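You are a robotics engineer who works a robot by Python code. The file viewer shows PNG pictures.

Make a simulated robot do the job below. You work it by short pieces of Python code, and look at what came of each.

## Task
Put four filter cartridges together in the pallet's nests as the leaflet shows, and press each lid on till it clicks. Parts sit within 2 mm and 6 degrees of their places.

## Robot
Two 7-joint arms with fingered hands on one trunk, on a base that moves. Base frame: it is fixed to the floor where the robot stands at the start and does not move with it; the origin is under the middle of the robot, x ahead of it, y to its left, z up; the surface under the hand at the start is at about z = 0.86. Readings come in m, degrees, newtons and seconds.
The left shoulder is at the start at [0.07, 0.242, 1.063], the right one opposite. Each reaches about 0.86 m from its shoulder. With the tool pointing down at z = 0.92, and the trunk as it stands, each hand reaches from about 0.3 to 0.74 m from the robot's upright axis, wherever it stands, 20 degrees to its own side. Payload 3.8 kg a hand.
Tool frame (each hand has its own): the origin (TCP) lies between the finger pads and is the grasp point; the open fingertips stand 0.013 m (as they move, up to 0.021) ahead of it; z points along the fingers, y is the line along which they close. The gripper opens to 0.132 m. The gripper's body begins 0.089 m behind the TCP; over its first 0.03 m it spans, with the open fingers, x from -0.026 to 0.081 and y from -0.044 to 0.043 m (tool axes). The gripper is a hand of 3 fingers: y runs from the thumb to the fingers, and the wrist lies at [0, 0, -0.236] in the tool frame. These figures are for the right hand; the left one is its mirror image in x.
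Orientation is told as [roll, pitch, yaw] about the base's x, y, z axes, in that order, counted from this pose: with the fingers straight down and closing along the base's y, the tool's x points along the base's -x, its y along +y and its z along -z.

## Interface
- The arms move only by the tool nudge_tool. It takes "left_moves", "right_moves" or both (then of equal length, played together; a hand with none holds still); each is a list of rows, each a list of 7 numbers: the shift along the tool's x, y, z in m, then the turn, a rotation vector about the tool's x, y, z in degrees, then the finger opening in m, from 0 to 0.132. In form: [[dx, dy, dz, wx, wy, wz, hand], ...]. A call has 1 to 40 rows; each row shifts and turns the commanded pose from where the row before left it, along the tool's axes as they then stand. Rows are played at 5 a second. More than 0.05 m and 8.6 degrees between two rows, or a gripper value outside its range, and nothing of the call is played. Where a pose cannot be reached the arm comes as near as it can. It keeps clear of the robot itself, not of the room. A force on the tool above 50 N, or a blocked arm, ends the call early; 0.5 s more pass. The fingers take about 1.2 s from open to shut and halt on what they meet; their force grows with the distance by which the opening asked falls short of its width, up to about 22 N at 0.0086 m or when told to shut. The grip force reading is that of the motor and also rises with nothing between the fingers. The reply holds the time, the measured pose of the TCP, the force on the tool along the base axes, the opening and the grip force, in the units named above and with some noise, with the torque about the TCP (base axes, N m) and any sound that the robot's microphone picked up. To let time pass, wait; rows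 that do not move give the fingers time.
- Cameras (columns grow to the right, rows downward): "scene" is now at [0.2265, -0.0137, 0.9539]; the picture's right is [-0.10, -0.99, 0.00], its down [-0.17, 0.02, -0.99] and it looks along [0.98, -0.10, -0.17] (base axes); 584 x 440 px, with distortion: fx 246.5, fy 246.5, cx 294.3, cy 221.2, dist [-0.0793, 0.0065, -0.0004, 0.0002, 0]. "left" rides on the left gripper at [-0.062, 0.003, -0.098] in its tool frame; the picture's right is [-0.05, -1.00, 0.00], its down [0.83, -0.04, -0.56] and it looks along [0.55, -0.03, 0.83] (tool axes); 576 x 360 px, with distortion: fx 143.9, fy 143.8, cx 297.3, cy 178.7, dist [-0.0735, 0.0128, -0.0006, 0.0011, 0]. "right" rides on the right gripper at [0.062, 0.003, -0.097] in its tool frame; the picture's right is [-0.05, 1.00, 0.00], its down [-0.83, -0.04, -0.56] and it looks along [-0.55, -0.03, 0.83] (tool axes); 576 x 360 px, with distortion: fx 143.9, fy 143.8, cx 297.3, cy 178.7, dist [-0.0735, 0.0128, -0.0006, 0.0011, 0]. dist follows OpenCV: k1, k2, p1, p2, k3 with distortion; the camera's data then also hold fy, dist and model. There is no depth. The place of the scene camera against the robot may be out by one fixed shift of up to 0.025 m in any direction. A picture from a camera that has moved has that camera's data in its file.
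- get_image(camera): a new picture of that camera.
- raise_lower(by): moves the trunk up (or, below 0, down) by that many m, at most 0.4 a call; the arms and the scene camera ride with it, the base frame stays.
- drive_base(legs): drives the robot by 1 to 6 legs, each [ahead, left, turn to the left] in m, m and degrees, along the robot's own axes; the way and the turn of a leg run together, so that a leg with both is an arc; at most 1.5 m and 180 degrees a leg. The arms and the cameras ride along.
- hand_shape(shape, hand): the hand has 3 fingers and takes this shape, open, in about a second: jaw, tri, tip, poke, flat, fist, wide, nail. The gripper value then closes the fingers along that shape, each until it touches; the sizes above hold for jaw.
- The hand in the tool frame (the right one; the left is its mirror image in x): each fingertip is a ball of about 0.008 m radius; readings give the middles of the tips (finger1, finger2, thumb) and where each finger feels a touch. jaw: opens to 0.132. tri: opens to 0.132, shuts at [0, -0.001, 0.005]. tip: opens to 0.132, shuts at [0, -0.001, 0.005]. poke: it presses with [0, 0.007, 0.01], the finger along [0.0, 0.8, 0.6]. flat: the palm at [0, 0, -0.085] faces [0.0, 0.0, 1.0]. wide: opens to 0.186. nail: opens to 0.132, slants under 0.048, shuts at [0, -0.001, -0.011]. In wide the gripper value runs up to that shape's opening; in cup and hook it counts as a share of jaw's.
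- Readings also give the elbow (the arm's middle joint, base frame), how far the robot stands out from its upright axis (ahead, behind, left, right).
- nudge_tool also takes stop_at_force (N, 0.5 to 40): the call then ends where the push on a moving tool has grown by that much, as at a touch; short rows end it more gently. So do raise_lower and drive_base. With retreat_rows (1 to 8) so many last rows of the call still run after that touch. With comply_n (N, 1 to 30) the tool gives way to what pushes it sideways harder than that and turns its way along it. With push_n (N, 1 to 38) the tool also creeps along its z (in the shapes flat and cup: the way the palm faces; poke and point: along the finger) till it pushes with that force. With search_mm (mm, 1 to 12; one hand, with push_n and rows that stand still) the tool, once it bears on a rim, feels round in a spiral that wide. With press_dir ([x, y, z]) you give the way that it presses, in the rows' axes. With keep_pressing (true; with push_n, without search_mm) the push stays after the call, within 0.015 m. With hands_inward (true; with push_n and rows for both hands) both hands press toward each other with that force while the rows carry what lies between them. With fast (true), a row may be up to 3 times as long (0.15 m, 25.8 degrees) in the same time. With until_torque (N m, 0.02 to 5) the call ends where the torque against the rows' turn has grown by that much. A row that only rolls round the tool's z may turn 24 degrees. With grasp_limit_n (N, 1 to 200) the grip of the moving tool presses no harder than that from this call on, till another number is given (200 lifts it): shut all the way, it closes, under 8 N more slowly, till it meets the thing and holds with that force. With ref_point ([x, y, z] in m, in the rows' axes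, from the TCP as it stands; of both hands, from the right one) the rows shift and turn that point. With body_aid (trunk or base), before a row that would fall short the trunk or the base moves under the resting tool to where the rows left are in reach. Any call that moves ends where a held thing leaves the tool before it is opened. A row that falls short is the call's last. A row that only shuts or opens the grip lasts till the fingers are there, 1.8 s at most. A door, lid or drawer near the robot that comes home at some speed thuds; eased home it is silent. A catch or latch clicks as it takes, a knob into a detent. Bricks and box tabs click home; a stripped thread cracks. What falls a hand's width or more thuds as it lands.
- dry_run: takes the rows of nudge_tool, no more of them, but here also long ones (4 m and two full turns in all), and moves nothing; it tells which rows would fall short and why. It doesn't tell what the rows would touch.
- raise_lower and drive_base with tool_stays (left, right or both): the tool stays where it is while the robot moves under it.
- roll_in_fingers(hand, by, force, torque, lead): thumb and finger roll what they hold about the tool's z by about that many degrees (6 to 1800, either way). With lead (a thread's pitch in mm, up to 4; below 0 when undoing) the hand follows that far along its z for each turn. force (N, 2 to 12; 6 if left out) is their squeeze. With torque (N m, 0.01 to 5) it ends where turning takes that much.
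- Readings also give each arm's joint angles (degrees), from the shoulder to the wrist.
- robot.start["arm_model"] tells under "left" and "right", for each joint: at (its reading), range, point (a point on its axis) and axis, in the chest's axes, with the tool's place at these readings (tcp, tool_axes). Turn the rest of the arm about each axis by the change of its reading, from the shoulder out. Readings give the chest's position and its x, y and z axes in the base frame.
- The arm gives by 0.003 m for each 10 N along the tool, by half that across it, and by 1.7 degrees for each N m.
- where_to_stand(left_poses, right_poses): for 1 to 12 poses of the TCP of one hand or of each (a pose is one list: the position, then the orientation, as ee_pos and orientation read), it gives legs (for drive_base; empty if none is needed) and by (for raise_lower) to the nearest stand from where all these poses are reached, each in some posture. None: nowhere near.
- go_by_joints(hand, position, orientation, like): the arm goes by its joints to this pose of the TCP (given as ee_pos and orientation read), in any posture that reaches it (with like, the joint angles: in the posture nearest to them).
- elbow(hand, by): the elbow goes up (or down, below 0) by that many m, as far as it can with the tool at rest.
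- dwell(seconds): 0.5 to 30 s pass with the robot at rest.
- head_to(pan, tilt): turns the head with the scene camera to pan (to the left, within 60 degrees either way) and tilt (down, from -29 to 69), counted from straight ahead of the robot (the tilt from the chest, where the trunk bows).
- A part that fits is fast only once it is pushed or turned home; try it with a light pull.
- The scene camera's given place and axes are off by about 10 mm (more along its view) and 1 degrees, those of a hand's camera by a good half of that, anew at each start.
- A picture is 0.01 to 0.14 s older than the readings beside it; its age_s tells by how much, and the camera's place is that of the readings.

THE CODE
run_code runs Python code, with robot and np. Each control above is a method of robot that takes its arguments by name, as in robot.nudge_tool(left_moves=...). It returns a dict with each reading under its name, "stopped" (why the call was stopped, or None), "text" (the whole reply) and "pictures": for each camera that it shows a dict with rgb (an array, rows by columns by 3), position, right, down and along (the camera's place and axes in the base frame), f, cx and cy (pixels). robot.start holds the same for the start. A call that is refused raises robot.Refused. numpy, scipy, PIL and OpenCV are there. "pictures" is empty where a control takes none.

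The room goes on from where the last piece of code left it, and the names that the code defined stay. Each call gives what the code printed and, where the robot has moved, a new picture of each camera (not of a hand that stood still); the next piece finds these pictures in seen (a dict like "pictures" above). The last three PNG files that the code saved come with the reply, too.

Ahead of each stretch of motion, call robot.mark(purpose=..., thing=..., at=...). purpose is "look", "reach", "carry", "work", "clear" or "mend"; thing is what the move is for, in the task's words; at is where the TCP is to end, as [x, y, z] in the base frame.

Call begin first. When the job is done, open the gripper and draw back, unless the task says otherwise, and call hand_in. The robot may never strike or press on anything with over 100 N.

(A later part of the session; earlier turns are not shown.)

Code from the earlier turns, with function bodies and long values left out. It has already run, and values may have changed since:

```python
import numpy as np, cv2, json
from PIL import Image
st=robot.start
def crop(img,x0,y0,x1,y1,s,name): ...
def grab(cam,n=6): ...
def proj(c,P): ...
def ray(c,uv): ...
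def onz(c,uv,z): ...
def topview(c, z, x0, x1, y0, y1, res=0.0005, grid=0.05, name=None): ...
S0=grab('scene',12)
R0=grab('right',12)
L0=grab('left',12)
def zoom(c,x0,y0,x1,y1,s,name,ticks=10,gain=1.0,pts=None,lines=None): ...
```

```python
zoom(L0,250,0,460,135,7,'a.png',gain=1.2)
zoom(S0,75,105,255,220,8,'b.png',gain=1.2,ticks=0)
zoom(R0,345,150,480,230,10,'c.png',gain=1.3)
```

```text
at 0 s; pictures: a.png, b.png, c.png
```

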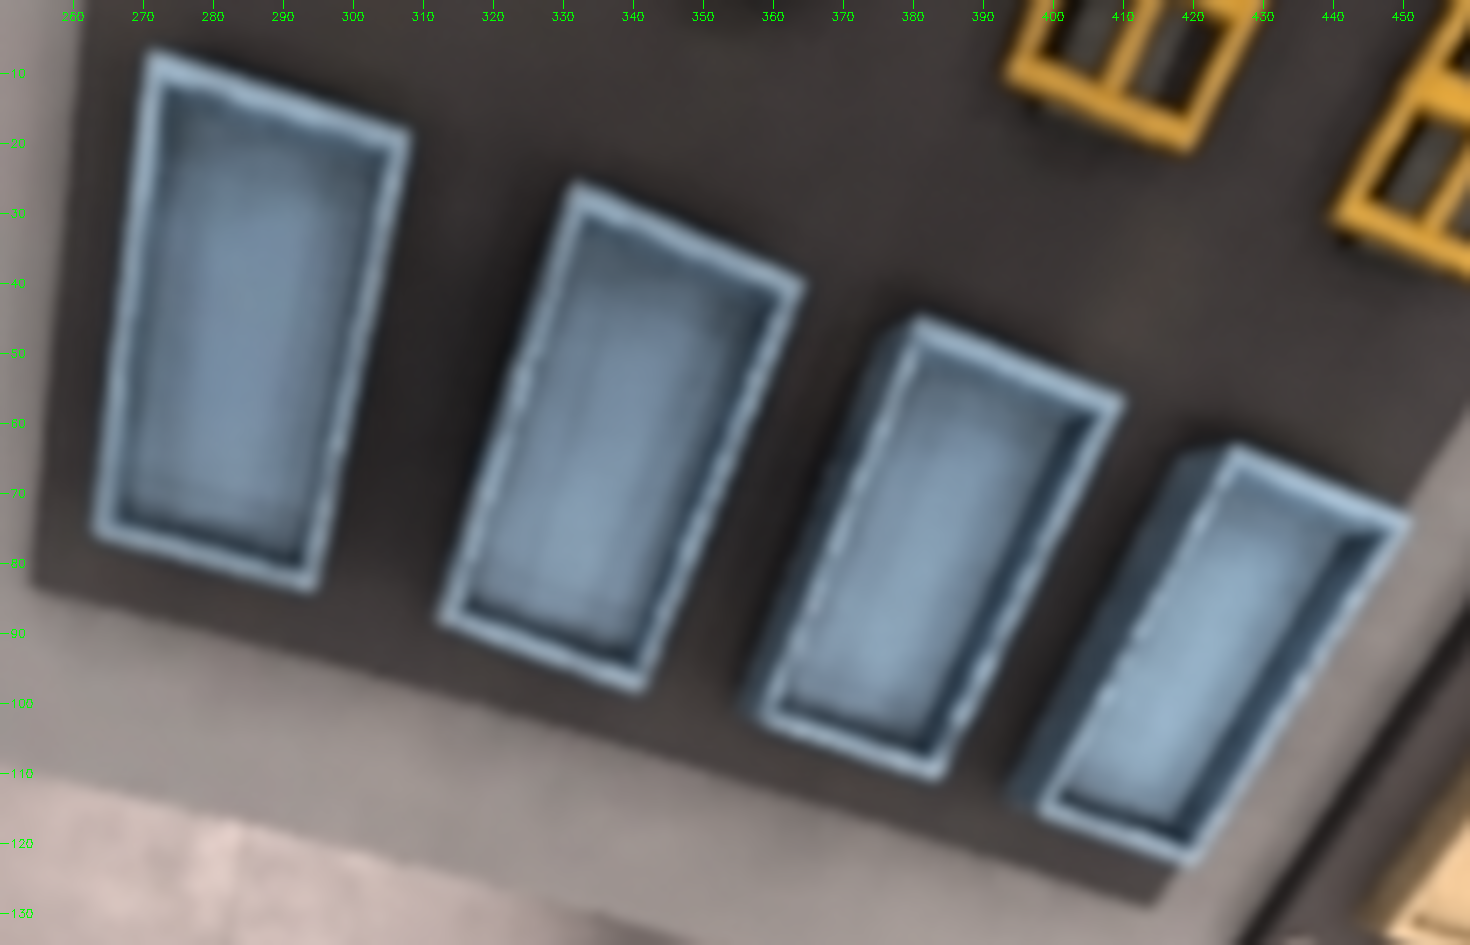

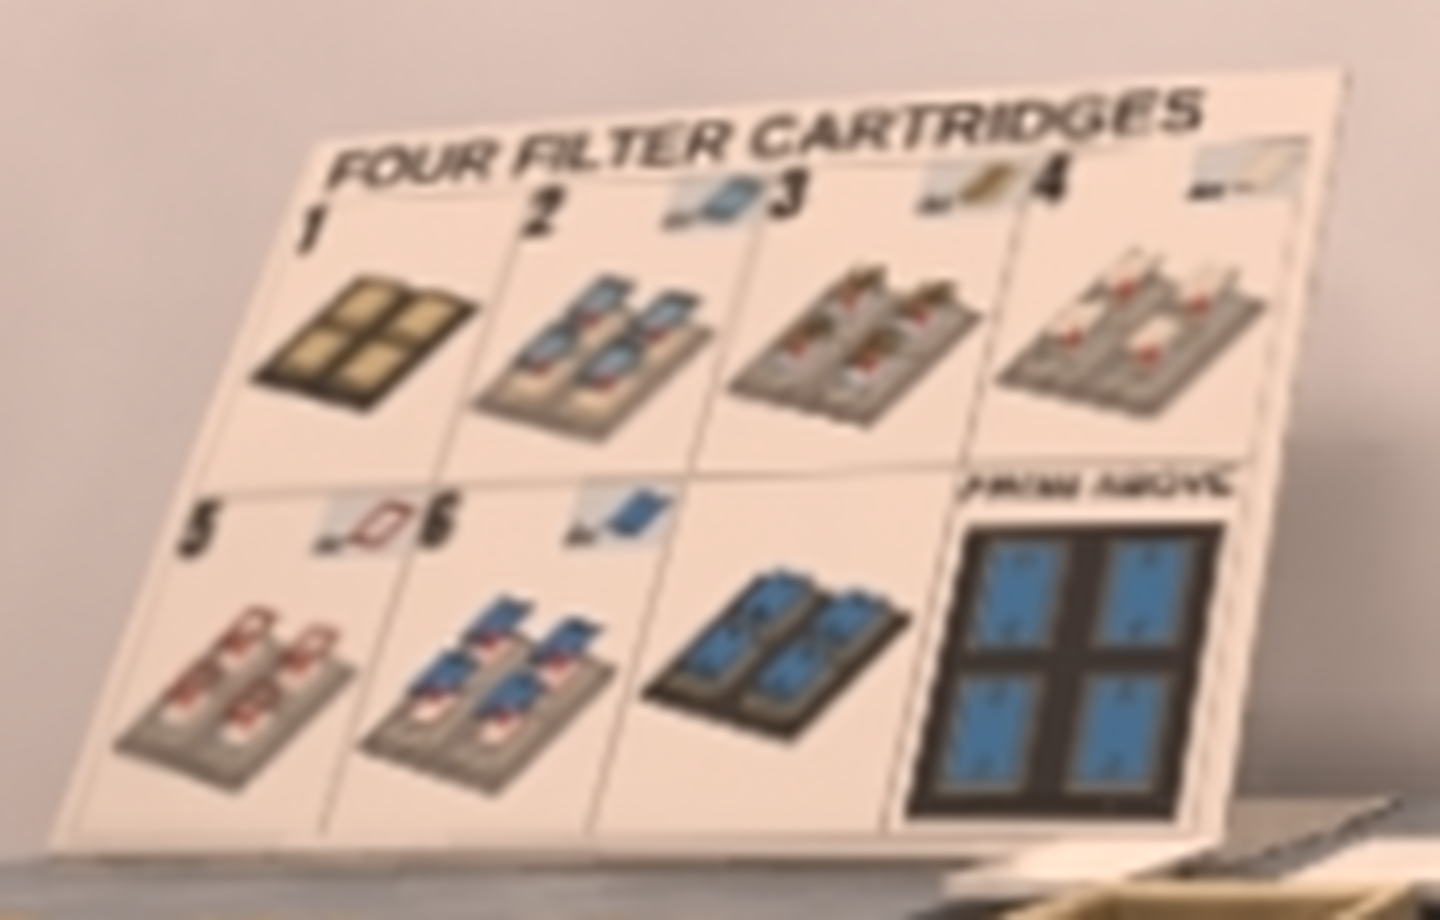

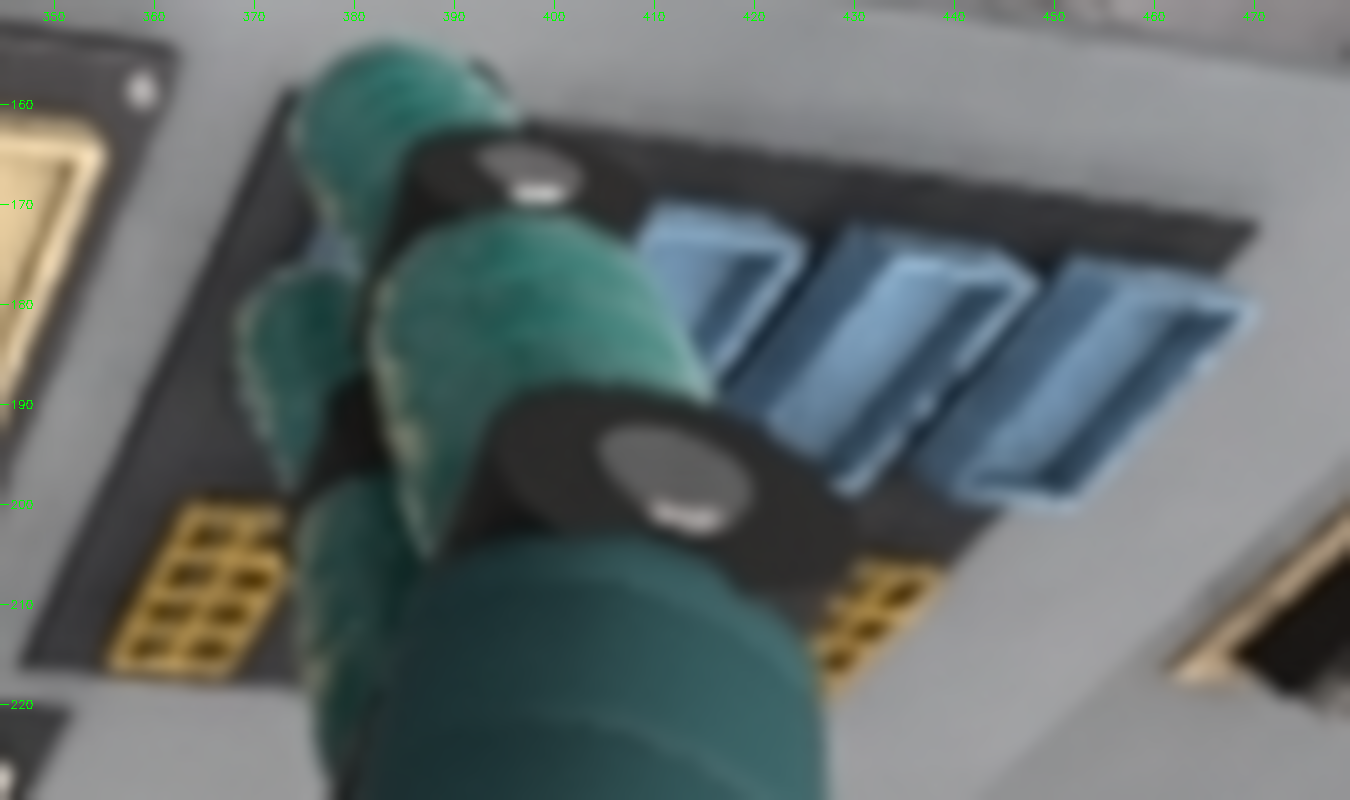

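```python
from scipy.optimize import least_squares
from scipy.spatial.transform import Rotation as Rot
def Z(x0,y0,s): return lambda a,b:((a+0.5)/s-0.5+x0,(b+0.5)/s-0.5+y0)
obs=[]
def add(cam,z,obj,lev,**k):
    for key,(a,b) in k.items():
        sa=-1 if key[0]=='n' else 1; sb=1 if key[1]=='l' else -1
        obs.append((cam,obj,lev,sa,sb,np.array(z(a,b))))
zb=Z(170,200,8);za=Z(0,205,8);zc=Z(360,205,8)
add('S',zb,'N1','top',nl=(459,444),nr=(1153,461),fr=(1157,241),fl=(690,240))
add('S',zb,'N1','bot',nl=(467,584),nr=(1149,603))
add('S',zb,'N1','mid',nl=(463,523),nr=(1151,545))
add('S',zb,'N1','in',nl=(543,434),fr=(1120,261),fl=(718,258))
add('S',zb,'N0','top',nr=(124,440),fr=(463,232),fl=(35,231)); add('S',zb,'N0','bot',nr=(135,572))
add('S',za,'N0','top',nl=(900,378)); add('S',za,'N0','bot',nl=(922,508))
add('S',zb,'N3','top',nl=(721,213),nr=(1158,222),fr=(1158,124),fl=(822,122))
add('S',zb,'N2','top',nl=(100,211),nr=(500,218),fr=(656,123))
add('S',zb,'P','top',nr=(1398,720),fr=(1266,192));add('S',zb,'P','bot',nr=(1398,843))
add('S',za,'P','top',nl=(583,585));add('S',za,'P','bot',nl=(604,686))
add('S',za,'S0','top',nl=(3,292),nr=(320,303),fr=(877,168),fl=(600,160));add('S',za,'S0','bot',nr=(346,460),nl=(27,430),fr=(893,277))
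add('S',za,'S0','mid',nr=(339,420))
add('S',za,'G0','top',nr=(1090,206),fr=(1328,130));add('S',za,'G0','bot',nr=(1092,222))
add('S',za,'G1','top',fr=(978,127));add('S',za,'G2','top',fr=(646,123));add('S',za,'G3','top',fr=(376,121))
add('S',zc,'L0','top',nl=(490,493),nr=(1040,488),fr=(625,274),fl=(230,275));add('S',zc,'L0','bot',nl=(487,533),nr=(1038,525))
add('S',zc,'L1','top',nl=(1362,491),fl=(856,276),fr=(1235,275));add('S',zc,'L1','bot',nl=(1357,528))
add('S',zc,'K0','top',nl=(168,227),nr=(452,225),fl=(66,142),fr=(292,141));add('S',zc,'K0','bot',nl=(168,246),nr=(451,244))
add('S',zc,'K1','top',nl=(706,231),nr=(985,228),fl=(502,143));add('S',zc,'K1','bot',nl=(705,249))
add('S',zc,'K2','top',nl=(1218,231),nr=(1478,228),fl=(929,146))
add('S',zb,'F3','top',nl=(1246,122),nr=(1447,122),fl=(1233,78),fr=(1406,78));add('S',zb,'F3','bot',nl=(1246,143),nr=(1447,143))
add('S',zb,'F2','top',fl=(930,76),fr=(1100,79));add('S',zb,'F1','top',fl=(610,77),fr=(767,78))
add('S',zc,'TR','top',nl=(312,733));add('S',zc,'TR','bot',nl=(310,770))
add('S',za,'TL','top',nr=(375,598));add('S',za,'TL','bot',nr=(380,630))
ra=Z(255,135,10);rb=Z(135,125,10);rc=Z(345,150,10)
add('R',ra,'N1','top',nr=(380,222),nl=(640,247),fl=(571,553),fr=(339,531))
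add('R',ra,'N0','top',nr=(762,263),nl=(1008,290),fl=(895,583),fr=(676,561))
add('R',ra,'N3','top',fl=(509,811),fr=(306,796),nl=(562,585),nr=(336,566))
add('R',ra,'N2','top',fl=(794,833),fr=(601,817),nl=(880,613))
add('R',ra,'P','bot',nr=(313,96),nl=(1078,195))
add('R',ra,'F3','top',nr=(116,853),nl=(248,866),fl=(237,1000),fr=(115,992))
add('R',ra,'F2','top',nr=(347,874),nl=(474,887),fl=(435,1019),fr=(319,1007))
add('R',ra,'F1','top',nr=(573,892),nl=(697,903),fl=(653,1030),fr=(537,1024))
add('R',ra,'F0','top',nr=(792,909),nl=(914,916),fl=(853,1042),fr=(741,1035))
add('R',ra,'G0','top',nr=(1087,655),fr=(1005,822),fl=(1128,829))
add('R',rb,'L0','top',nr=(1067,254),nl=(1281,276),fl=(1279,553),fr=(1089,533))
add('R',rb,'L1','top',nr=(739,216),nl=(950,238),fl=(990,523))
add('R',rb,'L2','top',nr=(420,185),nl=(625,206),fl=(700,490),fr=(510,472))
add('R',rb,'L3','top',nr=(153,184),nl=(368,205),fl=(457,480),fr=(261,462))
add('R',rb,'K0','top',nr=(1114,644),nl=(1273,657),fl=(1275,843),fr=(1128,831))
add('R',rb,'K1','top',nl=(995,627),fl=(1025,815));add('R',rb,'K2','top',nr=(571,588))
add('R',rb,'K3','top',nr=(308,560),nl=(455,569),fl=(530,766),fr=(390,755))
add('R',rb,'TR','bot',nr=(62,70),nl=(1368,204));add('R',rb,'TR','top',fl=(1347,855),fr=(370,755))
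add('R',rc,'S3','top',nl=(1262,300),fl=(1078,508),fr=(950,500));add('R',rc,'S2','top',nl=(1040,280),fl=(852,497));add('R',rc,'S1','top',nl=(808,243))
add('R',rc,'G3','top',nl=(950,568))
add('R',rc,'TL','bot',nl=(1260,224));add('R',rc,'TL','top',fr=(24,668))
la=Z(250,0,7);lc=Z(380,0,7)
add('L',la,'S3','top',fl=(146,49),fr=(412,131),nr=(315,594),nl=(92,537))
add('L',la,'S2','top',fl=(573,178),fr=(807,281),nr=(643,696),nl=(435,622))
add('L',la,'S1','top',fl=(918,312),fr=(1127,398),nr=(940,783),nl=(755,719))
add('L',la,'S0','top',fl=(1232,442),fr=(1414,519),nr=(1193,868),nl=(1036,813))
add('L',la,'TL','top',nl=(30,586),nr=(1152,910))
add('L',lc,'G0','top',nl=(419,222),nr=(588,288));add('L',lc,'G1','top',nl=(92,80),nr=(280,156))
add('L',lc,'N0','top',fl=(771,556),fr=(977,630),nr=(637,992),nl=(473,936))
add('L',lc,'N1','top',fl=(1080,660),fr=(1298,719),nr=(864,1066),nl=(713,1018))
add('L',lc,'N2','top',nl=(840,480),nr=(1058,556));add('L',lc,'N2','bot',nl=(768,490))
add('L',lc,'N3','top',nl=(1178,586));add('L',lc,'N3','bot',nl=(1078,597))
add('L',lc,'P','bot',nl=(318,960));add('L',lc,'L0','top',nl=(1008,1105),nr=(1130,1138))
yw=np.radians(-9.5)
P0={}
def setp(n,v,s): P0[n]=(v,s)
for n,v in dict(Px=0.495,Py=0.02,Pt=yw).items(): setp(n,v,0.05)
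for n,v in dict(pa=0.105,pb=0.092,Na=0.092,Nb=0.062,Nw=0.005,Nztop=0.888,Nzmid=0.88,Nzbot=0.873,Pa=0.23,Pb=0.18,zt=0.86).items(): setp(n,v,0.02)
init=dict(S=[(0.47,0.205),(0.485,0.28),(0.5,0.36),(0.515,0.44)],G=[(0.58,0.18),(0.6,0.255),(0.61,0.33),(0.62,0.41)],F=[(0.69,0.1),(0.68,0.02),(0.67,-0.055),(0.655,-0.13)],K=[(0.52,-0.165),(0.51,-0.24),(0.49,-0.32),(0.48,-0.4)],L=[(0.41,-0.145),(0.395,-0.225),(0.38,-0.3),(0.37,-0.375)])
for k,v in init.items():
    for i,(x,y) in enumerate(v):
        setp(f'{k}{i}x',x,0.03);setp(f'{k}{i}y',y,0.03);setp(f'{k}{i}t',yw,0.04)
    setp(k+'a',0.08 if k in'SL' else 0.073,0.01);setp(k+'b',0.05 if k in'SL' else 0.043,0.01);setp(k+'ztop',0.89 if k=='S' else 0.877,0.02);setp(k+'zbot',0.874,0.02)
setp('Szmid',0.877,0.02)
for k,(x,y) in dict(TL=(0.54,0.3),TR=(0.43,-0.27)).items():
    setp(k+'x',x,0.05);setp(k+'y',y,0.05)
setp('Ta',0.22,0.05);setp('Tb',0.31,0.05);setp('Tztop',0.864,0.02)
for c,sp,sr in (('S',0.012,0.017),('R',0.004,0.008),('L',0.004,0.008)):
    for j in range(3): setp(f'c{c}p{j}',0,sp);setp(f'c{c}r{j}',0,sr)
def objpose(p,o):
    if o[0]=='N':
        i=int(o[1]);a=(-1 if i<2 else 1)*p['pa']/2;b=(1 if i%2==0 else -1)*p['pb']/2;t=p['Pt']
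        return p['Px']+a*np.cos(t)-b*np.sin(t),p['Py']+a*np.sin(t)+b*np.cos(t),t
    if o in('TL','TR'): return p[o+'x'],p[o+'y'],p['Pt']
    return p[o+'x'],p[o+'y'],p[o+'t']
def corner(p,o,lev,sa,sb):
    x,y,t=objpose(p,o);k=o[0]
    A,B=p[k+'a'],p[k+'b']
    if lev=='in': A-=2*p[k+'w'];B-=2*p[k+'w'];lev='top'
    if k=='P': z=p['Nzbot'] if lev=='top' else p['zt']
    elif k=='T': z=p['Tztop'] if lev=='top' else p['zt']
    else: z=p[k+'z'+lev]
    a=sa*A/2;b=sb*B/2
    return np.array([x+a*np.cos(t)-b*np.sin(t),y+a*np.sin(t)+b*np.cos(t),z])
def fixcam(c,p,k):
    M=np.stack([c['right'],c['down'],c['along']],1)
    U,_,Vt=np.linalg.svd(M);M=U@Vt
    d=np.array([p[f'c{k}p{j}'] for j in range(3)]);r=np.array([p[f'c{k}r{j}'] for j in range(3)])
    M2=M@Rot.from_rotvec(r).as_matrix()
    q=dict(c);q['position']=c['position']+M@d;q['right'],q['down'],q['along']=M2.T
    return q
names=list(P0);x0=np.array([P0[n][0] for n in names]);sg=np.array([P0[n][1] for n in names])
cams0={'S':S0,'R':R0,'L':L0}
def res(x):
    p=dict(zip(names,x));cc={k:fixcam(v,p,k) for k,v in cams0.items()}
    r=[(proj(cc[c],corner(p,o,l,sa,sb))-uv)/0.4 for c,o,l,sa,sb,uv in obs]
    return np.concatenate(r+[(x-x0)/sg])
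sol=least_squares(res,x0,x_scale=sg,loss='soft_l1')
p=dict(zip(names,sol.x));cov=np.linalg.inv(sol.jac.T@sol.jac);sd=dict(zip(names,np.sqrt(np.diag(cov))))
r=sol.fun[:2*len(obs)].reshape(-1,2)*0.4
print('rms',r.std())
for o,e in zip(obs,r):
    if np.abs(e).max()>0.9: print(o[:5],e.round(2))
for n in names:
    ang=n.endswith('t') and n not in('zt',) and 'z' not in n or (n[0]=='c' and n[2]=='r')
    print(n,'%.2f+-%.2f'%((np.degrees(p[n]),np.degrees(sd[n])) if ang else (p[n]*1e3,sd[n]*1e3)),end='; ')
```

```text
rms 0.36914840269958715
('S', 'N1', 'in', 1, -1) [-0.83 -1.08]
('S', 'N1', 'in', 1, 1) [ 1.  -1.2]
('S', 'N0', 'top', 1, 1) [1.01 0.09]
('S', 'P', 'top', -1, -1) [ 0.21 -1.12]
('S', 'P', 'top', 1, -1) [-1.04 -1.97]
('S', 'P', 'top', -1, 1) [-0.34 -1.47]
('S', 'S0', 'top', -1, 1) [-0.97 -0.08]
('S', 'F1', 'top', 1, -1) [ 0.94 -0.23]
('R', 'L1', 'top', 1, 1) [-1.02 -0.65]
('R', 'L3', 'top', -1, 1) [-1.05  0.02]
('R', 'L3', 'top', 1, -1) [ 1.23 -0.1 ]
('R', 'TL', 'bot', -1, 1) [-1.   -0.49]
Px 498.10+-3.64; Py 22.76+-3.12; Pt -10.36+-0.29; pa 106.92+-1.05; pb 95.29+-0.92; Na 92.28+-0.93; Nb 62.89+-0.62; Nw 5.68+-0.51; Nztop 887.34+-3.66; Nzmid 879.95+-3.70; Nzbot 874.01+-3.71; Pa 240.07+-2.38; Pb 197.23+-1.93; zt 862.82+-3.74; S0x 472.11+-3.53; S0y 209.55+-2.88; S0t -10.37+-0.38; S1x 486.39+-3.64; S1y 286.88+-3.08; S1t -10.41+-0.51; S2x 500.07+-3.79; S2y 362.97+-3.42; S2t -13.20+-0.48; S3x 514.48+-3.98; S3y 442.47+-3.91; S3t -9.94+-0.43; Sa 79.77+-0.81; Sb 50.39+-0.58; Sztop 892.72+-3.65; Szbot 876.04+-3.71; G0x 588.14+-4.05; G0y 187.17+-3.01; G0t -9.22+-0.63; G1x 602.42+-4.19; G1y 266.24+-3.17; G1t -9.17+-0.70; G2x 620.72+-6.80; G2y 352.10+-5.50; G2t -9.41+-2.29; G3x 630.65+-5.14; G3y 424.29+-4.43; G3t -8.96+-2.20; Ga 72.28+-1.26; Gb 44.09+-0.81; Gztop 877.73+-3.71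; Gzbot 874.96+-3.74; F0x 698.85+-5.21; F0y 104.30+-3.42; F0t -9.27+-1.21; F1x 684.72+-5.12; F1y 27.32+-3.49; F1t -9.01+-0.94; F2x 670.44+-5.03; F2y -51.84+-3.78; F2t -11.65+-0.92; F3x 656.39+-5.03; F3y -126.41+-4.18; F3t -10.42+-0.56; Fa 75.69+-1.51; Fb 42.53+-0.66; Fztop 880.90+-3.71; Fzbot 876.81+-3.74; K0x 522.98+-4.12; K0y -162.33+-4.23; K0t -10.18+-0.57; K1x 507.45+-4.21; K1y -239.39+-4.83; K1t -10.54+-0.77; K2x 495.14+-4.40; K2y -318.85+-5.54; K2t -11.29+-0.79; K3x 480.55+-4.52; K3y -394.12+-6.20; K3t -10.01+-1.37; Ka 73.16+-1.28; Kb 41.79+-0.56; Kztop 878.57+-3.71; Kzbot 875.90+-3.73; L0x 407.10+-3.65; L0y -141.92+-3.97; L0t -10.23+-0.43; L1x 391.97+-3.79; L1y -219.52+-4.56; L1t -10.60+-0.45; L2x 378.67+-3.98; L2y -295.70+-5.19; L2t -10.10+-0.88; L3x 372.37+-4.17; L3y -364.38+-6.02; L3t -11.17+-1.17; La 79.25+-1.01; Lb 49.82+-0.59; Lztop 882.04+-3.70; Lzbot 878.63+-3.71; Szmid 879.89+-3.70; TLx 551.05+-4.02; TLy 315.55+-3.28; TRx 443.37+-4.04; TRy -269.74+-4.94; Ta 224.75+-2.49; Tb 325.27+-3.24; Tztop 866.12+-3.74; cSp0 -5.50+-3.32; cSr0 -0.28+-0.09; cSp1 12.15+-3.71; cSr1 -0.36+-0.28; cSp2 -2.70+-3.42; cSr2 0.40+-0.08; cRp0 -1.44+-3.34; cRr0 0.16+-0.24; cRp1 2.95+-3.86; cRr1 0.59+-0.19; cRp2 -2.77+-3.64; cRr2 0.11+-0.24; cLp0 1.39+-3.68; cLr0 0.36+-0.21; cLp1 -0.93+-3.02; cLr1 0.43+-0.19; cLp2 12.92+-4.49; cLr2 0.03+-0.25;
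at 0 s; pictures: none, as the robot has not moved
```

```python
pBA=dict(p)
for cam in('left','right'):
    A=np.array([np.r_[(q:=robot.get_image(camera=cam)['pictures'][cam])['position'],q['along'],q['right']] for i in range(6)])
    print(cam,A.mean(0).round(4),A.std(0).round(5))
R0m=np.diag([-1.,1,-1])
def ori2R(o): return Rot.from_euler('xyz',o,degrees=True).as_matrix()@R0m
def R2ori(R): return Rot.from_matrix(R@R0m).as_euler('xyz',degrees=True)
def rows_between(poses,grips):
    rows=[]
    for (p0,Ra),(p1,Rb),g in zip(poses[:-1],poses[1:],grips):
        rows.append([*map(float,Ra.T@(p1-p0)),*map(float,Rot.from_matrix(Ra.T@Rb).as_rotvec(degrees=True)),float(g)])
    return rows
def dry(hand,cur,targets):
    poses=[(np.array(cur[hand+'_ee_pos']),ori2R(cur[hand+'_orientation']))]+[(np.array(t[:3]),ori2R([0,0,t[3]])) for t in targets]
    r=robot.dry_run(**{hand+'_moves':rows_between(poses,[0.06]*len(targets))})
    return r['text']
def tg(o,z):
    x,y,t=objpose(pBA,o);return [x,y,z,np.degrees(t)]
for k in 'SG':
    T=[]
    for i in range(4):
        T+=[tg(f'{k}{i}',0.94),tg(f'{k}{i}',0.89),tg(f'{k}{i}',0.94),tg(f'N{3-i}',0.94),tg(f'N{3-i}',0.905),tg(f'N{3-i}',0.94)]
    print(k,dry('left',st,T))
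for h in('left','right'):
    T=[]
    for i in range(4):
        k='F';T+=[tg(f'{k}{i}',0.94),tg(f'{k}{i}',0.89),tg(f'{k}{i}',0.94),tg(f'N{i}',0.94),tg(f'N{i}',0.905),tg(f'N{i}',0.94)]
    print(h,'F',dry(h,st,T))
for k in 'KL':
    T=[]
    for i in range(4):
        T+=[tg(f'{k}{i}',0.94),tg(f'{k}{i}',0.89),tg(f'{k}{i}',0.94),tg(f'N{i}',0.94),tg(f'N{i}',0.905),tg(f'N{i}',0.94)]
    print(k,dry('right',st,T))
```

```text
left [ 4.7410e-01  4.2340e-01  1.1674e+00 -5.5430e-01 -2.8000e-02 -8.3190e-01
  5.2100e-02 -9.9860e-01 -1.1000e-03] [0. 0. 0. 0. 0. 0. 0. 0. 0.]
right [ 0.239  -0.0211  1.1997  0.5547 -0.0281 -0.8316  0.0532  0.9986  0.0016] [0. 0. 0. 0. 0. 0. 0. 0. 0.]
S left hand would fall short: row 4, 5, 6, 7, 10, 11, 12, 13, 16, 17, 18, 19, 22, 23, 24 (row 4: joint 2 at its end (1 is at the shoulder); short by 0.223 m and 0.0 degrees; another posture of the arm reaches the last pose; with body_aid the robot looks for a place from which the rows are in reach)
left fingertips at the last pose, as now bent (base frame): [[0.478, 0.148, 0.934], [0.454, 0.153, 0.934], [0.439, 0.004, 0.936]]
G left hand would fall short: row 1, 2, 3, 4, 5, 6, 7, 8, 9, 10, 11, 12, 13, 14, 15, 16, 17, 18, 19, 20, 21, 22, 23, 24 (row 1: joint 2 at its end (1 is at the shoulder); short by 0.084 m and 2.0 degrees; another posture of the arm reaches the last pose; with body_aid the robot looks for a place from which the rows are in reach)
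left fingertips at the last pose, as now bent (base frame): [[0.478, 0.148, 0.934], [0.454, 0.153, 0.934], [0.439, 0.004, 0.936]]
left F left hand would fall short: row 1, 2, 3, 4, 5, 6, 7, 8, 9, 10, 11, 12, 13, 14, 15, 16, 17, 18, 19, 20, 21, 22, 23, 24 (row 1: joint 2 at its end (1 is at the shoulder); short by 0.232 m and 5.0 degrees; another posture of the arm reaches the last pose; with body_aid the robot looks for a place from which the rows are in reach)
left fingertips at the last pose, as now bent (base frame): [[0.566, 0.035, 0.934], [0.542, 0.04, 0.935], [0.527, -0.109, 0.936]]
right F right hand would fall short: row 1, 2, 3, 4, 7, 8, 9, 10, 13, 14, 15, 16, 17, 18, 19, 20, 21, 22, 23, 24 (row 1: joint 6, 7 at its end (1 is at the shoulder); short by 0.329 m and 6.0 degrees; another posture of the arm reaches the last pose; with body_aid the robot looks for a place from which the rows are in reach)
right fingertips at the last pose, as now bent (base frame): [[0.544, 0.041, 0.934], [0.568, 0.037, 0.934], [0.529, -0.107, 0.935]]
K right hand would fall short: row 1, 2, 3, 4, 7, 8, 9, 10, 13, 14, 15, 16, 17, 18, 19, 20, 21, 22, 23, 24 (row 1: joint 6, 7 at its end (1 is at the shoulder); short by 0.17 m and 5.0 degrees; another posture of the arm reaches the last pose; with body_aid the robot looks for a place from which the rows are in reach)
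right fingertips at the last pose, as now bent (base frame): [[0.544, 0.041, 0.934], [0.568, 0.037, 0.934], [0.529, -0.107, 0.935]]
L right hand would fall short: row 1, 2, 3, 7, 8, 9, 10, 13, 14, 15, 16, 17, 18, 19, 20, 21, 22, 23, 24 (row 1: joint 6, 7 at its end (1 is at the shoulder); short by 0.008 m and 0.0 degrees; another posture of the arm reaches the last pose; with body_aid the robot looks for a place from which the rows are in reach)
right fingertips at the last pose, as now bent (base frame): [[0.544, 0.041, 0.934], [0.567, 0.037, 0.934], [0.529, -0.107, 0.935]]
at 0 s; pictures: scene
```

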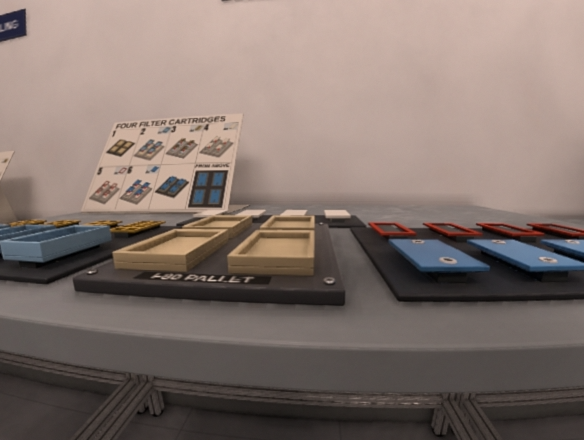

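```python
AM=st['arm_model']
chestP=np.array(st['chest position']);chestR=np.array(st['chest axes']).T
def fk(hand,q,cP=None,cR=None,full=False):
    cP=chestP if cP is None else cP;cR=chestR if cR is None else cR
    m=AM[hand];R=np.eye(3);t=np.zeros(3);pts=[];axs=[]
    for j in range(7):
        a=np.array(m['axis'][j]);a/=np.linalg.norm(a);pt=np.array(m['point'][j])
        pts.append(R@pt+t);axs.append(R@a)
        Rj=Rot.from_rotvec(a*np.radians(q[j]-m['at'][j])).as_matrix()
        t=R@(pt-Rj@pt)+t;R=R@Rj
    P=cP+cR@(R@np.array(m['tcp'])+t);Rt=cR@R@np.array(m['tool_axes']).T
    if full: return P,Rt,np.array([cP+cR@x for x in pts]),np.array([cR@a for a in axs])
    return P,Rt
for h in('left','right'):
    P,Rt,pts,axs=fk(h,st[h+'_joint angles'],full=True);print(h,P,R2ori(Rt),pts.round(3))
def ik(hand,P,Rt,q0,it=60,center=0.0,cP=None,cR=None):
    rg=np.array(AM[hand]['range']);q=np.array(q0,float);mid=rg.mean(1);hw=(rg[:,1]-rg[:,0])/2
    for i in range(it):
        p_,R_,pts,axs=fk(hand,q,cP,cR,True)
        e=np.r_[P-p_,0.3*Rot.from_matrix(Rt@R_.T).as_rotvec()]
        J=np.r_[np.cross(axs,p_-pts).T,0.3*axs.T]
        Ji=J.T@np.linalg.inv(J@J.T+1e-4*np.eye(6))
        dq=Ji@e
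        if center and i<it-8:
            u=(q-mid)/hw;dq+=(np.eye(7)-np.linalg.pinv(J)@J)@(-center*u**5)
        dq*=min(1,0.3/max(1e-9,np.abs(dq).max()))
        q=np.clip(q+np.degrees(dq),rg[:,0],rg[:,1])
        if not center and np.linalg.norm(e)<1e-4: break
    p_,R_=fk(hand,q,cP,cR);err=np.linalg.norm(np.r_[P-p_,0.3*Rot.from_matrix(Rt@R_.T).as_rotvec()])
    return q,err,np.minimum(q-rg[:,0],rg[:,1]-q).min()
rng=np.random.default_rng(0)
def sols(hand,t,n=14):
    rg=np.array(AM[hand]['range']);out=[]
    for i in range(n):
        q,e,m=ik(hand,np.array(t[:3]),ori2R([0,0,t[3]]),rng.uniform(rg[:,0],rg[:,1]),it=70,center=0.5)
        if e<1e-3 and all(np.abs(q-o[0]).max()>25 for o in out): out.append((q,m))
    return sorted(out,key=lambda o:-o[1])
import time;t0=time.time()
for h,os_ in(('left',['S3','N1','N3']),('right',['L3','N0','F0'])):
    for o in os_:
        for dy in(0,180):
            t=tg(o,0.9);t[3]+=dy
            for q,m in sols(h,t,10): print(h,o,dy,q.round(0),round(m),fk(h,q,full=True)[2][3].round(2))
print(time.time()-t0)
```

```text
left [0.41165    0.41973179 1.06975473] [-0.04388133 -0.08088622 -0.06271618] [[0.059 0.174 1.064]
 [0.07  0.242 1.062]
 [0.077 0.317 1.122]
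 [0.123 0.487 1.267]
 [0.219 0.481 1.292]
 [0.411 0.42  1.306]
 [0.411 0.42  1.251]]
right [ 0.30253804 -0.02549506  1.10116091] [0.07161481 0.00803913 0.03230803] [[ 0.059 -0.174  1.064]
 [ 0.087 -0.233  1.086]
 [ 0.177 -0.253  1.114]
 [ 0.388 -0.276  1.197]
 [ 0.378 -0.193  1.252]
 [ 0.303 -0.026  1.337]
 [ 0.303 -0.026  1.282]]
left S3 0 [106.  95. -77.  91. -78.  87. -79.] 28 [0.23 0.52 1.14]
left S3 0 [127.  10. 104.  91. -97. -92.   7.] 23 [0.4  0.17 1.12]
left S3 0 [-28. 133.  39.  81. -56.  72. -89.] 14 [0.23 0.47 1.21]
left S3 0 [ 137.   14.  118.   90.   72.   80. -171.] 1 [0.39 0.17 1.18]
left S3 180 [107.  95. -80.  91. -77.  87. 101.] 28 [0.23 0.52 1.15]
left S3 180 [102.  94. -73.  91. 101. -88. -79.] 27 [0.23 0.52 1.14]
left S3 180 [129.  11. 107.  91.  81.  89.   7.] 26 [0.4  0.17 1.14]
left S3 180 [-27. 133.  37.  81. -56.  72.  91.] 14 [0.23 0.47 1.21]
left N1 0 [129.  42. -85. 103. -75.  82. -13.] 33 [0.4  0.28 1.17]
left N1 180 [125.  42. -81. 103. 102. -85. -12.] 30 [0.4  0.28 1.16]
left N1 180 [ 141.   41. -100.  103.  -66.   70.  163.] 9 [0.38 0.26 1.23]
left N3 0 [129.  33. -88.  74. -74.  84. -33.] 31 [0.4  0.23 1.16]
left N3 0 [128.  33. -86.  74. 105. -85. 147.] 25 [0.4  0.23 1.15]
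left N3 180 [133.  33. -96.  74. -67.  79. 145.] 27 [0.4  0.22 1.18]
left N3 180 [125.  32. -81.  74. 101. -88. -32.] 27 [0.41 0.23 1.14]
right L3 0 [ -6. 109.  38. 124. -74.  84. 143.] 20 [ 0.13 -0.54  1.16]
right L3 0 [ -4. 109.  36. 124. 106. -84. -37.] 20 [ 0.13 -0.54  1.16]
right L3 0 [ 31. 126.  -9. 126. -63.  67. 137.] 18 [ 0.13 -0.5   1.24]
right L3 0 [ 79. 112. -48. 129. -73.  81. 143.] 15 [ 0.13 -0.54  1.17]
right L3 0 [136.  -7. 107. 129.  80.  88.   8.] 15 [ 0.36 -0.07  1.14]
right L3 180 [ -5. 109.  37. 124. -74.  84. -37.] 20 [ 0.13 -0.54  1.16]
right L3 180 [ -0. 109.  32. 124. 106. -84. 144.] 20 [ 0.13 -0.54  1.16]
right L3 180 [ 51. 114. -21. 127. -71.  79. -38.] 17 [ 0.13 -0.54  1.18]
right L3 180 [ 87. 112. -57. 129. -74.  82. -37.] 15 [ 0.13 -0.54  1.17]
right L3 180 [ 135.   -8.  106.  130. -100.  -89.    8.] 14 [ 0.36 -0.07  1.14]
right L3 180 [ 144.   -4.  115.  129.   76.   79. -170.] 2 [ 0.35 -0.07  1.19]
right N0 0 [127.  30. -81.  89. 102. -86.   6.] 29 [ 0.4  -0.22  1.15]
right N0 0 [ 156.   24. -121.   88.  -41.   57.  168.] 4 [ 0.34 -0.16  1.28]
right N0 180 [131.  30. -86.  89. -74.  82.   5.] 33 [ 0.4  -0.21  1.17]
5.350595474243164
at 0 s; pictures: none, as the robot has not moved
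```

```python
qL=np.array([120,60,-80,95,-75,85,-40.]);qR=np.array([131,30,-86,89,-74,82,5.])
for h,q0,os_,dy in(('left',qL,['S3','S2','S1','S0','G3','G0','N0','N1','N2','N3','F0','F1','F2','F3'],0),('right',qR,['F0','F1','F2','F3','K0','K3','L0','L3','N0','N1','N2','N3'],180)):
    for o in os_:
        t=tg(o,0.89);q,e,m=ik(h,np.array(t[:3]),ori2R([0,0,t[3]+dy]),q0,it=80,center=0.5)
        print(h,o,q.round(0),round(e,4),round(m),fk(h,q,full=True)[2][3].round(2))
t=tg('S3',0.97);q1,e,m=ik('left',np.array(t[:3]),ori2R([0,0,t[3]]),[106,95,-77,91,-78,87,-79],it=80,center=0.5);print(q1)
q0=np.array(st['left_joint angles'])
for s in np.linspace(0,1,7):
    P,Rt=fk('left',q0+(q1-q0)*s);print(P.round(3),R2ori(Rt).round(0))
```

```text
left S3 [105.  94. -78.  91. -78.  86. -79.] 0.0 29 [0.23 0.52 1.14]
left S2 [108.  92. -79. 102. -79.  85. -68.] 0.0 30 [0.24 0.51 1.15]
left S1 [113.  86. -81. 110. -79.  85. -51.] 0.0 30 [0.27 0.49 1.15]
left S0 [118.  77. -83. 114. -79.  84. -38.] 0.0 30 [0.31 0.46 1.15]
left G3 [114.  71. -88.  55. -76.  88. -90.] 0.0 27 [0.33 0.44 1.13]
left G0 [121.  60. -88.  83. -77.  84. -52.] 0.0 31 [0.37 0.39 1.15]
left N0 [124.  57. -85. 111. -78.  82. -21.] 0.0 33 [0.37 0.36 1.16]
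left N1 [128.  42. -85. 104. -77.  81. -12.] 0.0 34 [0.4  0.28 1.17]
left N2 [125.  46. -88.  83. -76.  83. -38.] 0.0 32 [0.39 0.31 1.15]
left N3 [128.  33. -88.  75. -74.  83. -33.] 0.0 32 [0.4  0.23 1.15]
left F0 [122.  18. -83.   8. -81.  93. -83.] 0.003 6 [0.4  0.16 1.1 ]
left F1 [123.  17. -83.  20. -80.  92. -69.] 0.0113 18 [0.4  0.15 1.11]
left F2 [125.  13. -85.  26. -78.  89. -62.] 0.0276 24 [0.39 0.13 1.11]
left F3 [127.   8. -85.  27. -77.  87. -55.] 0.0474 25 [0.38 0.1  1.11]
right F0 [126.   8. -85.  20. -77.  89. -42.] 0.0712 18 [ 0.38 -0.1   1.11]
right F1 [125.  13. -84.  21. -78.  91. -47.] 0.0292 19 [ 0.39 -0.13  1.11]
right F2 [124.  25. -89.  32. -75.  90. -45.] 0.0 25 [ 0.41 -0.19  1.12]
right F3 [123.  41. -90.  53. -74.  87. -42.] 0.0 28 [ 0.4  -0.28  1.14]
right K0 [121.  65. -86. 100. -78.  83. -19.] 0.0 32 [ 0.35 -0.41  1.15]
right K3 [104.  97. -75. 104. -78.  85. -48.] 0.0 30 [ 0.21 -0.53  1.15]
right L0 [121.  70. -82. 126. -78.  82.   1.] 0.0 18 [ 0.33 -0.43  1.16]
right L3 [ 77. 112. -48. 129. -75.  80. -37.] 0.0 15 [ 0.14 -0.54  1.17]
right N0 [130.  30. -86.  89. -75.  82.   6.] 0.0 33 [ 0.4  -0.21  1.16]
right N1 [127.  47. -85. 108. -77.  81.   7.] 0.0 34 [ 0.39 -0.31  1.17]
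right N2 [128.  26. -89.  64. -74.  84. -16.] 0.0 31 [ 0.4  -0.19  1.15]
right N3 [126.  44. -88.  85. -76.  83. -13.] 0.0 32 [ 0.4  -0.29  1.16]
[117.98388472  94.5414113  -81.27668726  86.89271988 -75.27737059
  96.04796527 -80.51648239]
[0.412 0.42  1.07 ] [-0. -0. -0.]
[0.413 0.461 1.055] [-3. -2.  4.]
[0.42  0.483 1.03 ] [-7. -3.  5.]
[0.437 0.487 1.001] [-8. -2.  4.]
[0.46  0.477 0.978] [-8. -2.  0.]
[0.487 0.46  0.966] [-6. -1. -5.]
[0.514 0.442 0.97 ] [  0.   0. -10.]
at 0 s; pictures: none, as the robot has not moved
```

```python
def evalstand(dx,dy,dt,verbose=False):
    Rb=Rot.from_euler('z',dt,degrees=True).as_matrix();cP=Rb@chestP+[dx,dy,0];cR=Rb@chestR
    out={}
    for h,q0,os_,d in(('left',qL,['S3','S0','G3','N0','N1','N3','F0','F1'],0),('right',qR,['F2','F3','K3','L0','L1','L2','L3','N1','N2'],180)):
        for o in os_:
            t=tg(o,0.885 if o[0]!='F' else 0.93);q,e,m=ik(h,np.array(t[:3]),ori2R([0,0,t[3]+d]),q0,it=45,center=0.5,cP=cP,cR=cR)
            out[o+h[0]]=(round(m) if e<1e-3 else -round(e*1e3))
    return out
for s in [(0.03,0,0),(0.04,0,0),(0.03,0.04,0),(0.03,0.07,0),(0.03,0.05,-5),(0.04,0.07,-10),(0.05,0.10,-10),(0.04,0.10,-10),(0.04,0.04,-10)]:
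    o=evalstand(*s);print(s,min(o.values()),o)
```

```text
(0.03, 0, 0) 5 {'S3l': 31, 'S0l': 23, 'G3l': 29, 'N0l': 26, 'N1l': 34, 'N3l': 33, 'F0l': 24, 'F1l': 23, 'F2r': 25, 'F3r': 27, 'K3r': 32, 'L0r': 12, 'L1r': 6, 'L2r': 5, 'L3r': 9, 'N1r': 30, 'N2r': 32}
(0.04, 0, 0) 3 {'S3l': 31, 'S0l': 21, 'G3l': 29, 'N0l': 24, 'N1l': 33, 'N3l': 33, 'F0l': 25, 'F1l': 24, 'F2r': 26, 'F3r': 27, 'K3r': 31, 'L0r': 10, 'L1r': 4, 'L2r': 3, 'L3r': 7, 'N1r': 28, 'N2r': 32}
(0.03, 0.04, 0) 6 {'S3l': 31, 'S0l': 24, 'G3l': 29, 'N0l': 31, 'N1l': 35, 'N3l': 32, 'F0l': 22, 'F1l': 9, 'F2r': 26, 'F3r': 26, 'K3r': 32, 'L0r': 10, 'L1r': 6, 'L2r': 7, 'L3r': 13, 'N1r': 25, 'N2r': 33}
(0.03, 0.07, 0) -13 {'S3l': 31, 'S0l': 26, 'G3l': 29, 'N0l': 34, 'N1l': 34, 'N3l': 32, 'F0l': 20, 'F1l': -13, 'F2r': 26, 'F3r': 26, 'K3r': 33, 'L0r': 9, 'L1r': 7, 'L2r': 10, 'L3r': 17, 'N1r': 22, 'N2r': 33}
(0.03, 0.05, -5) 10 {'S3l': 32, 'S0l': 20, 'G3l': 29, 'N0l': 27, 'N1l': 35, 'N3l': 33, 'F0l': 24, 'F1l': 23, 'F2r': 24, 'F3r': 26, 'K3r': 31, 'L0r': 14, 'L1r': 10, 'L2r': 11, 'L3r': 17, 'N1r': 29, 'N2r': 32}
(0.04, 0.07, -10) 13 {'S3l': 29, 'S0l': 14, 'G3l': 30, 'N0l': 23, 'N1l': 34, 'N3l': 33, 'F0l': 26, 'F1l': 25, 'F2r': 24, 'F3r': 26, 'K3r': 30, 'L0r': 16, 'L1r': 13, 'L2r': 15, 'L3r': 21, 'N1r': 30, 'N2r': 32}
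(0.05, 0.1, -10) 12 {'S3l': 25, 'S0l': 14, 'G3l': 30, 'N0l': 25, 'N1l': 35, 'N3l': 33, 'F0l': 26, 'F1l': 25, 'F2r': 25, 'F3r': 26, 'K3r': 30, 'L0r': 13, 'L1r': 12, 'L2r': 16, 'L3r': 23, 'N1r': 25, 'N2r': 33}
(0.04, 0.1, -10) 14 {'S3l': 27, 'S0l': 16, 'G3l': 30, 'N0l': 27, 'N1l': 35, 'N3l': 33, 'F0l': 25, 'F1l': 24, 'F2r': 24, 'F3r': 26, 'K3r': 30, 'L0r': 16, 'L1r': 14, 'L2r': 17, 'L3r': 25, 'N1r': 27, 'N2r': 32}
(0.04, 0.04, -10) 12 {'S3l': 30, 'S0l': 13, 'G3l': 30, 'N0l': 19, 'N1l': 29, 'N3l': 33, 'F0l': 26, 'F1l': 26, 'F2r': 23, 'F3r': 26, 'K3r': 30, 'L0r': 17, 'L1r': 12, 'L2r': 13, 'L3r': 17, 'N1r': 33, 'N2r': 32}
at 0 s; pictures: none, as the robot has not moved
```

```python
robot.mark(purpose='reach',thing='pallet and parts of the filter cartridges',at=[0.51,0.41,1.07])
r=robot.drive_base(legs=[[0.033,0.07,-10]])
print(r['text'])
cur=r
S1=grab('scene',8);R1=grab('right',8);L1=grab('left',8)
for c in(S1,R1,L1): print(c['position'],c['along'],c['right'])
```

```text
t: 1.6
left_ee_pos: [0.5195, 0.406, 1.07]
left_orientation: [0.0, 0.0, -10.2]
left_contact_force: [-0.3, -0.1, 0.3]
left_torque: [-0.01, 0.04, 0.01]
left_grip_width: 0.1319
left_finger_force: 0.1
left_shape: jaw
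left_fingertips: [[-0.0111, 0.0742, 0.0053], [0.0117, 0.0745, 0.005], [0.001, -0.0751, 0.0037]]
left_joint angles: [32.7, 130.4, 4.6, 97.0, -50.6, 93.9, -72.4]
left_elbow: [0.2469, 0.5239, 1.2668]
right_ee_pos: [0.3343, -0.013, 1.1024]
right_orientation: [0.1, -0.1, -10.3]
right_contact_force: [0.1, -0.6, -0.1]
right_torque: [0.0, 0.02, 0.01]
right_grip_width: 0.1321
right_finger_force: 0.1
right_shape: jaw
right_fingertips: [[0.0119, 0.0737, 0.0051], [-0.012, 0.0741, 0.0043], [0.0002, -0.0756, 0.0043]]
right_joint angles: [130.0, 40.7, -42.6, 113.3, -56.6, 114.9, -155.8]
right_elbow: [0.3703, -0.276, 1.1958]
trunk travel left (down, up): [-0.375, 0.107]
robot x, y, heading: [0.0349, 0.0699, -10.1]
stands out: [0.499, 0.28, 0.564, 0.345]
chest position: [0.0794, 0.059, 1.0737]
chest axes: [[0.8785, -0.1585, -0.4506], [0.1773, 0.9842, -0.0004], [0.4435, -0.0796, 0.8927]]
head pan, tilt: [-5.9, 9.7]
[0.26   0.0123 0.9538] [ 0.9469 -0.2739 -0.1687] [-2.778e-01 -9.606e-01  4.000e-04]
[0.2701 0.0022 1.1991] [ 0.5408 -0.1267 -0.8316] [0.2283 0.9736 0.    ]
[0.582  0.3994 1.1675] [-0.5499  0.0688 -0.8324] [-1.251e-01 -9.921e-01  7.000e-04]
at 2 s; pictures: scene, right, left
```

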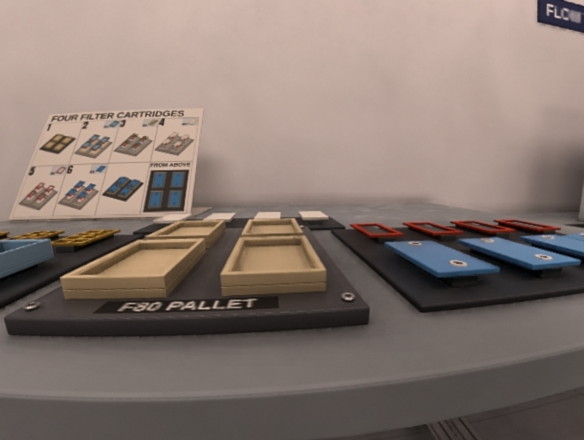

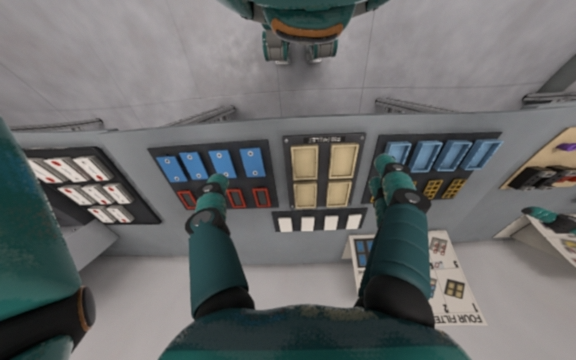

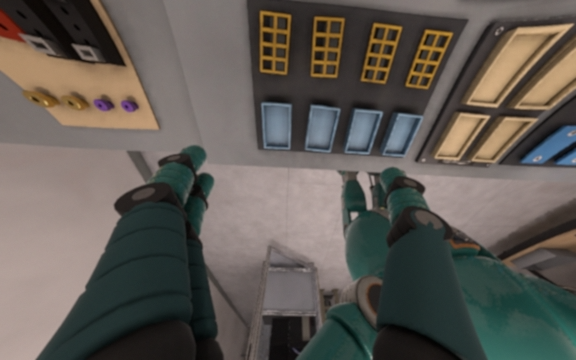

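```python
chestP=np.array(cur['chest position']);chestR=np.array(cur['chest axes']).T
def orth(M):
    U,_,Vt=np.linalg.svd(M);return U@Vt
def camM(c): return orth(np.stack([c['right'],c['down'],c['along']],1))
for h,cs in(('left',[(L0,st),(L1,cur)]),('right',[(R0,st),(R1,cur)])):
    for c,rr in cs:
        Rt=ori2R(rr[h+'_orientation']);print(h,(Rt.T@(c['position']-rr[h+'_ee_pos'])).round(4),(Rt.T@camM(c)).T.round(4).tolist())
def sphere_outline(c,C,r,n=72):
    d=C-c['position'];D=np.linalg.norm(d);d/=D
    e1=np.cross(d,c['right']);e1/=np.linalg.norm(e1);e2=np.cross(d,e1)
    a=np.linspace(0,2*np.pi,n);rr=r*np.sqrt(1-(r/D)**2)
    return proj(c,C-d*r*r/D+rr*(np.cos(a)[:,None]*e1+np.sin(a)[:,None]*e2))
ims=[]
for h,c in(('left',L1),('right',R1)):
    Rt=ori2R(cur[h+'_orientation']);P=np.array(cur[h+'_ee_pos'])
    lines=[sphere_outline(c,P+Rt@np.array(t),0.008) for t in cur[h+'_fingertips']]
    ims.append(np.hstack([zoom(c,160,135,245,215,8,None,lines=lines,gain=1.4),zoom(c,355,135,440,215,8,None,lines=lines,gain=1.4)]))
Image.fromarray(ims[0]).save('a.png');Image.fromarray(ims[1]).save('b.png')
```

```text
left [-0.0617  0.0024 -0.0961] [[-0.0503, -0.9987, -0.0006], [0.8298, -0.0415, -0.5565], [0.5558, -0.0285, 0.8308]]
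left [-0.0627  0.0046 -0.0975] [[-0.0525, -0.9986, -0.0007], [0.8313, -0.0433, -0.5542], [0.5534, -0.0297, 0.8324]]
right [ 0.0632  0.0051 -0.0968] [[-0.0532, 0.9986, 0.0002], [-0.8313, -0.0441, -0.554], [-0.5532, -0.0296, 0.8325]]
right [ 0.0657  0.0036 -0.0968] [[-0.0505, 0.9987, 0.0018], [-0.8315, -0.0411, -0.5541], [-0.5533, -0.0295, 0.8325]]
at 2 s; pictures: a.png, b.png
```

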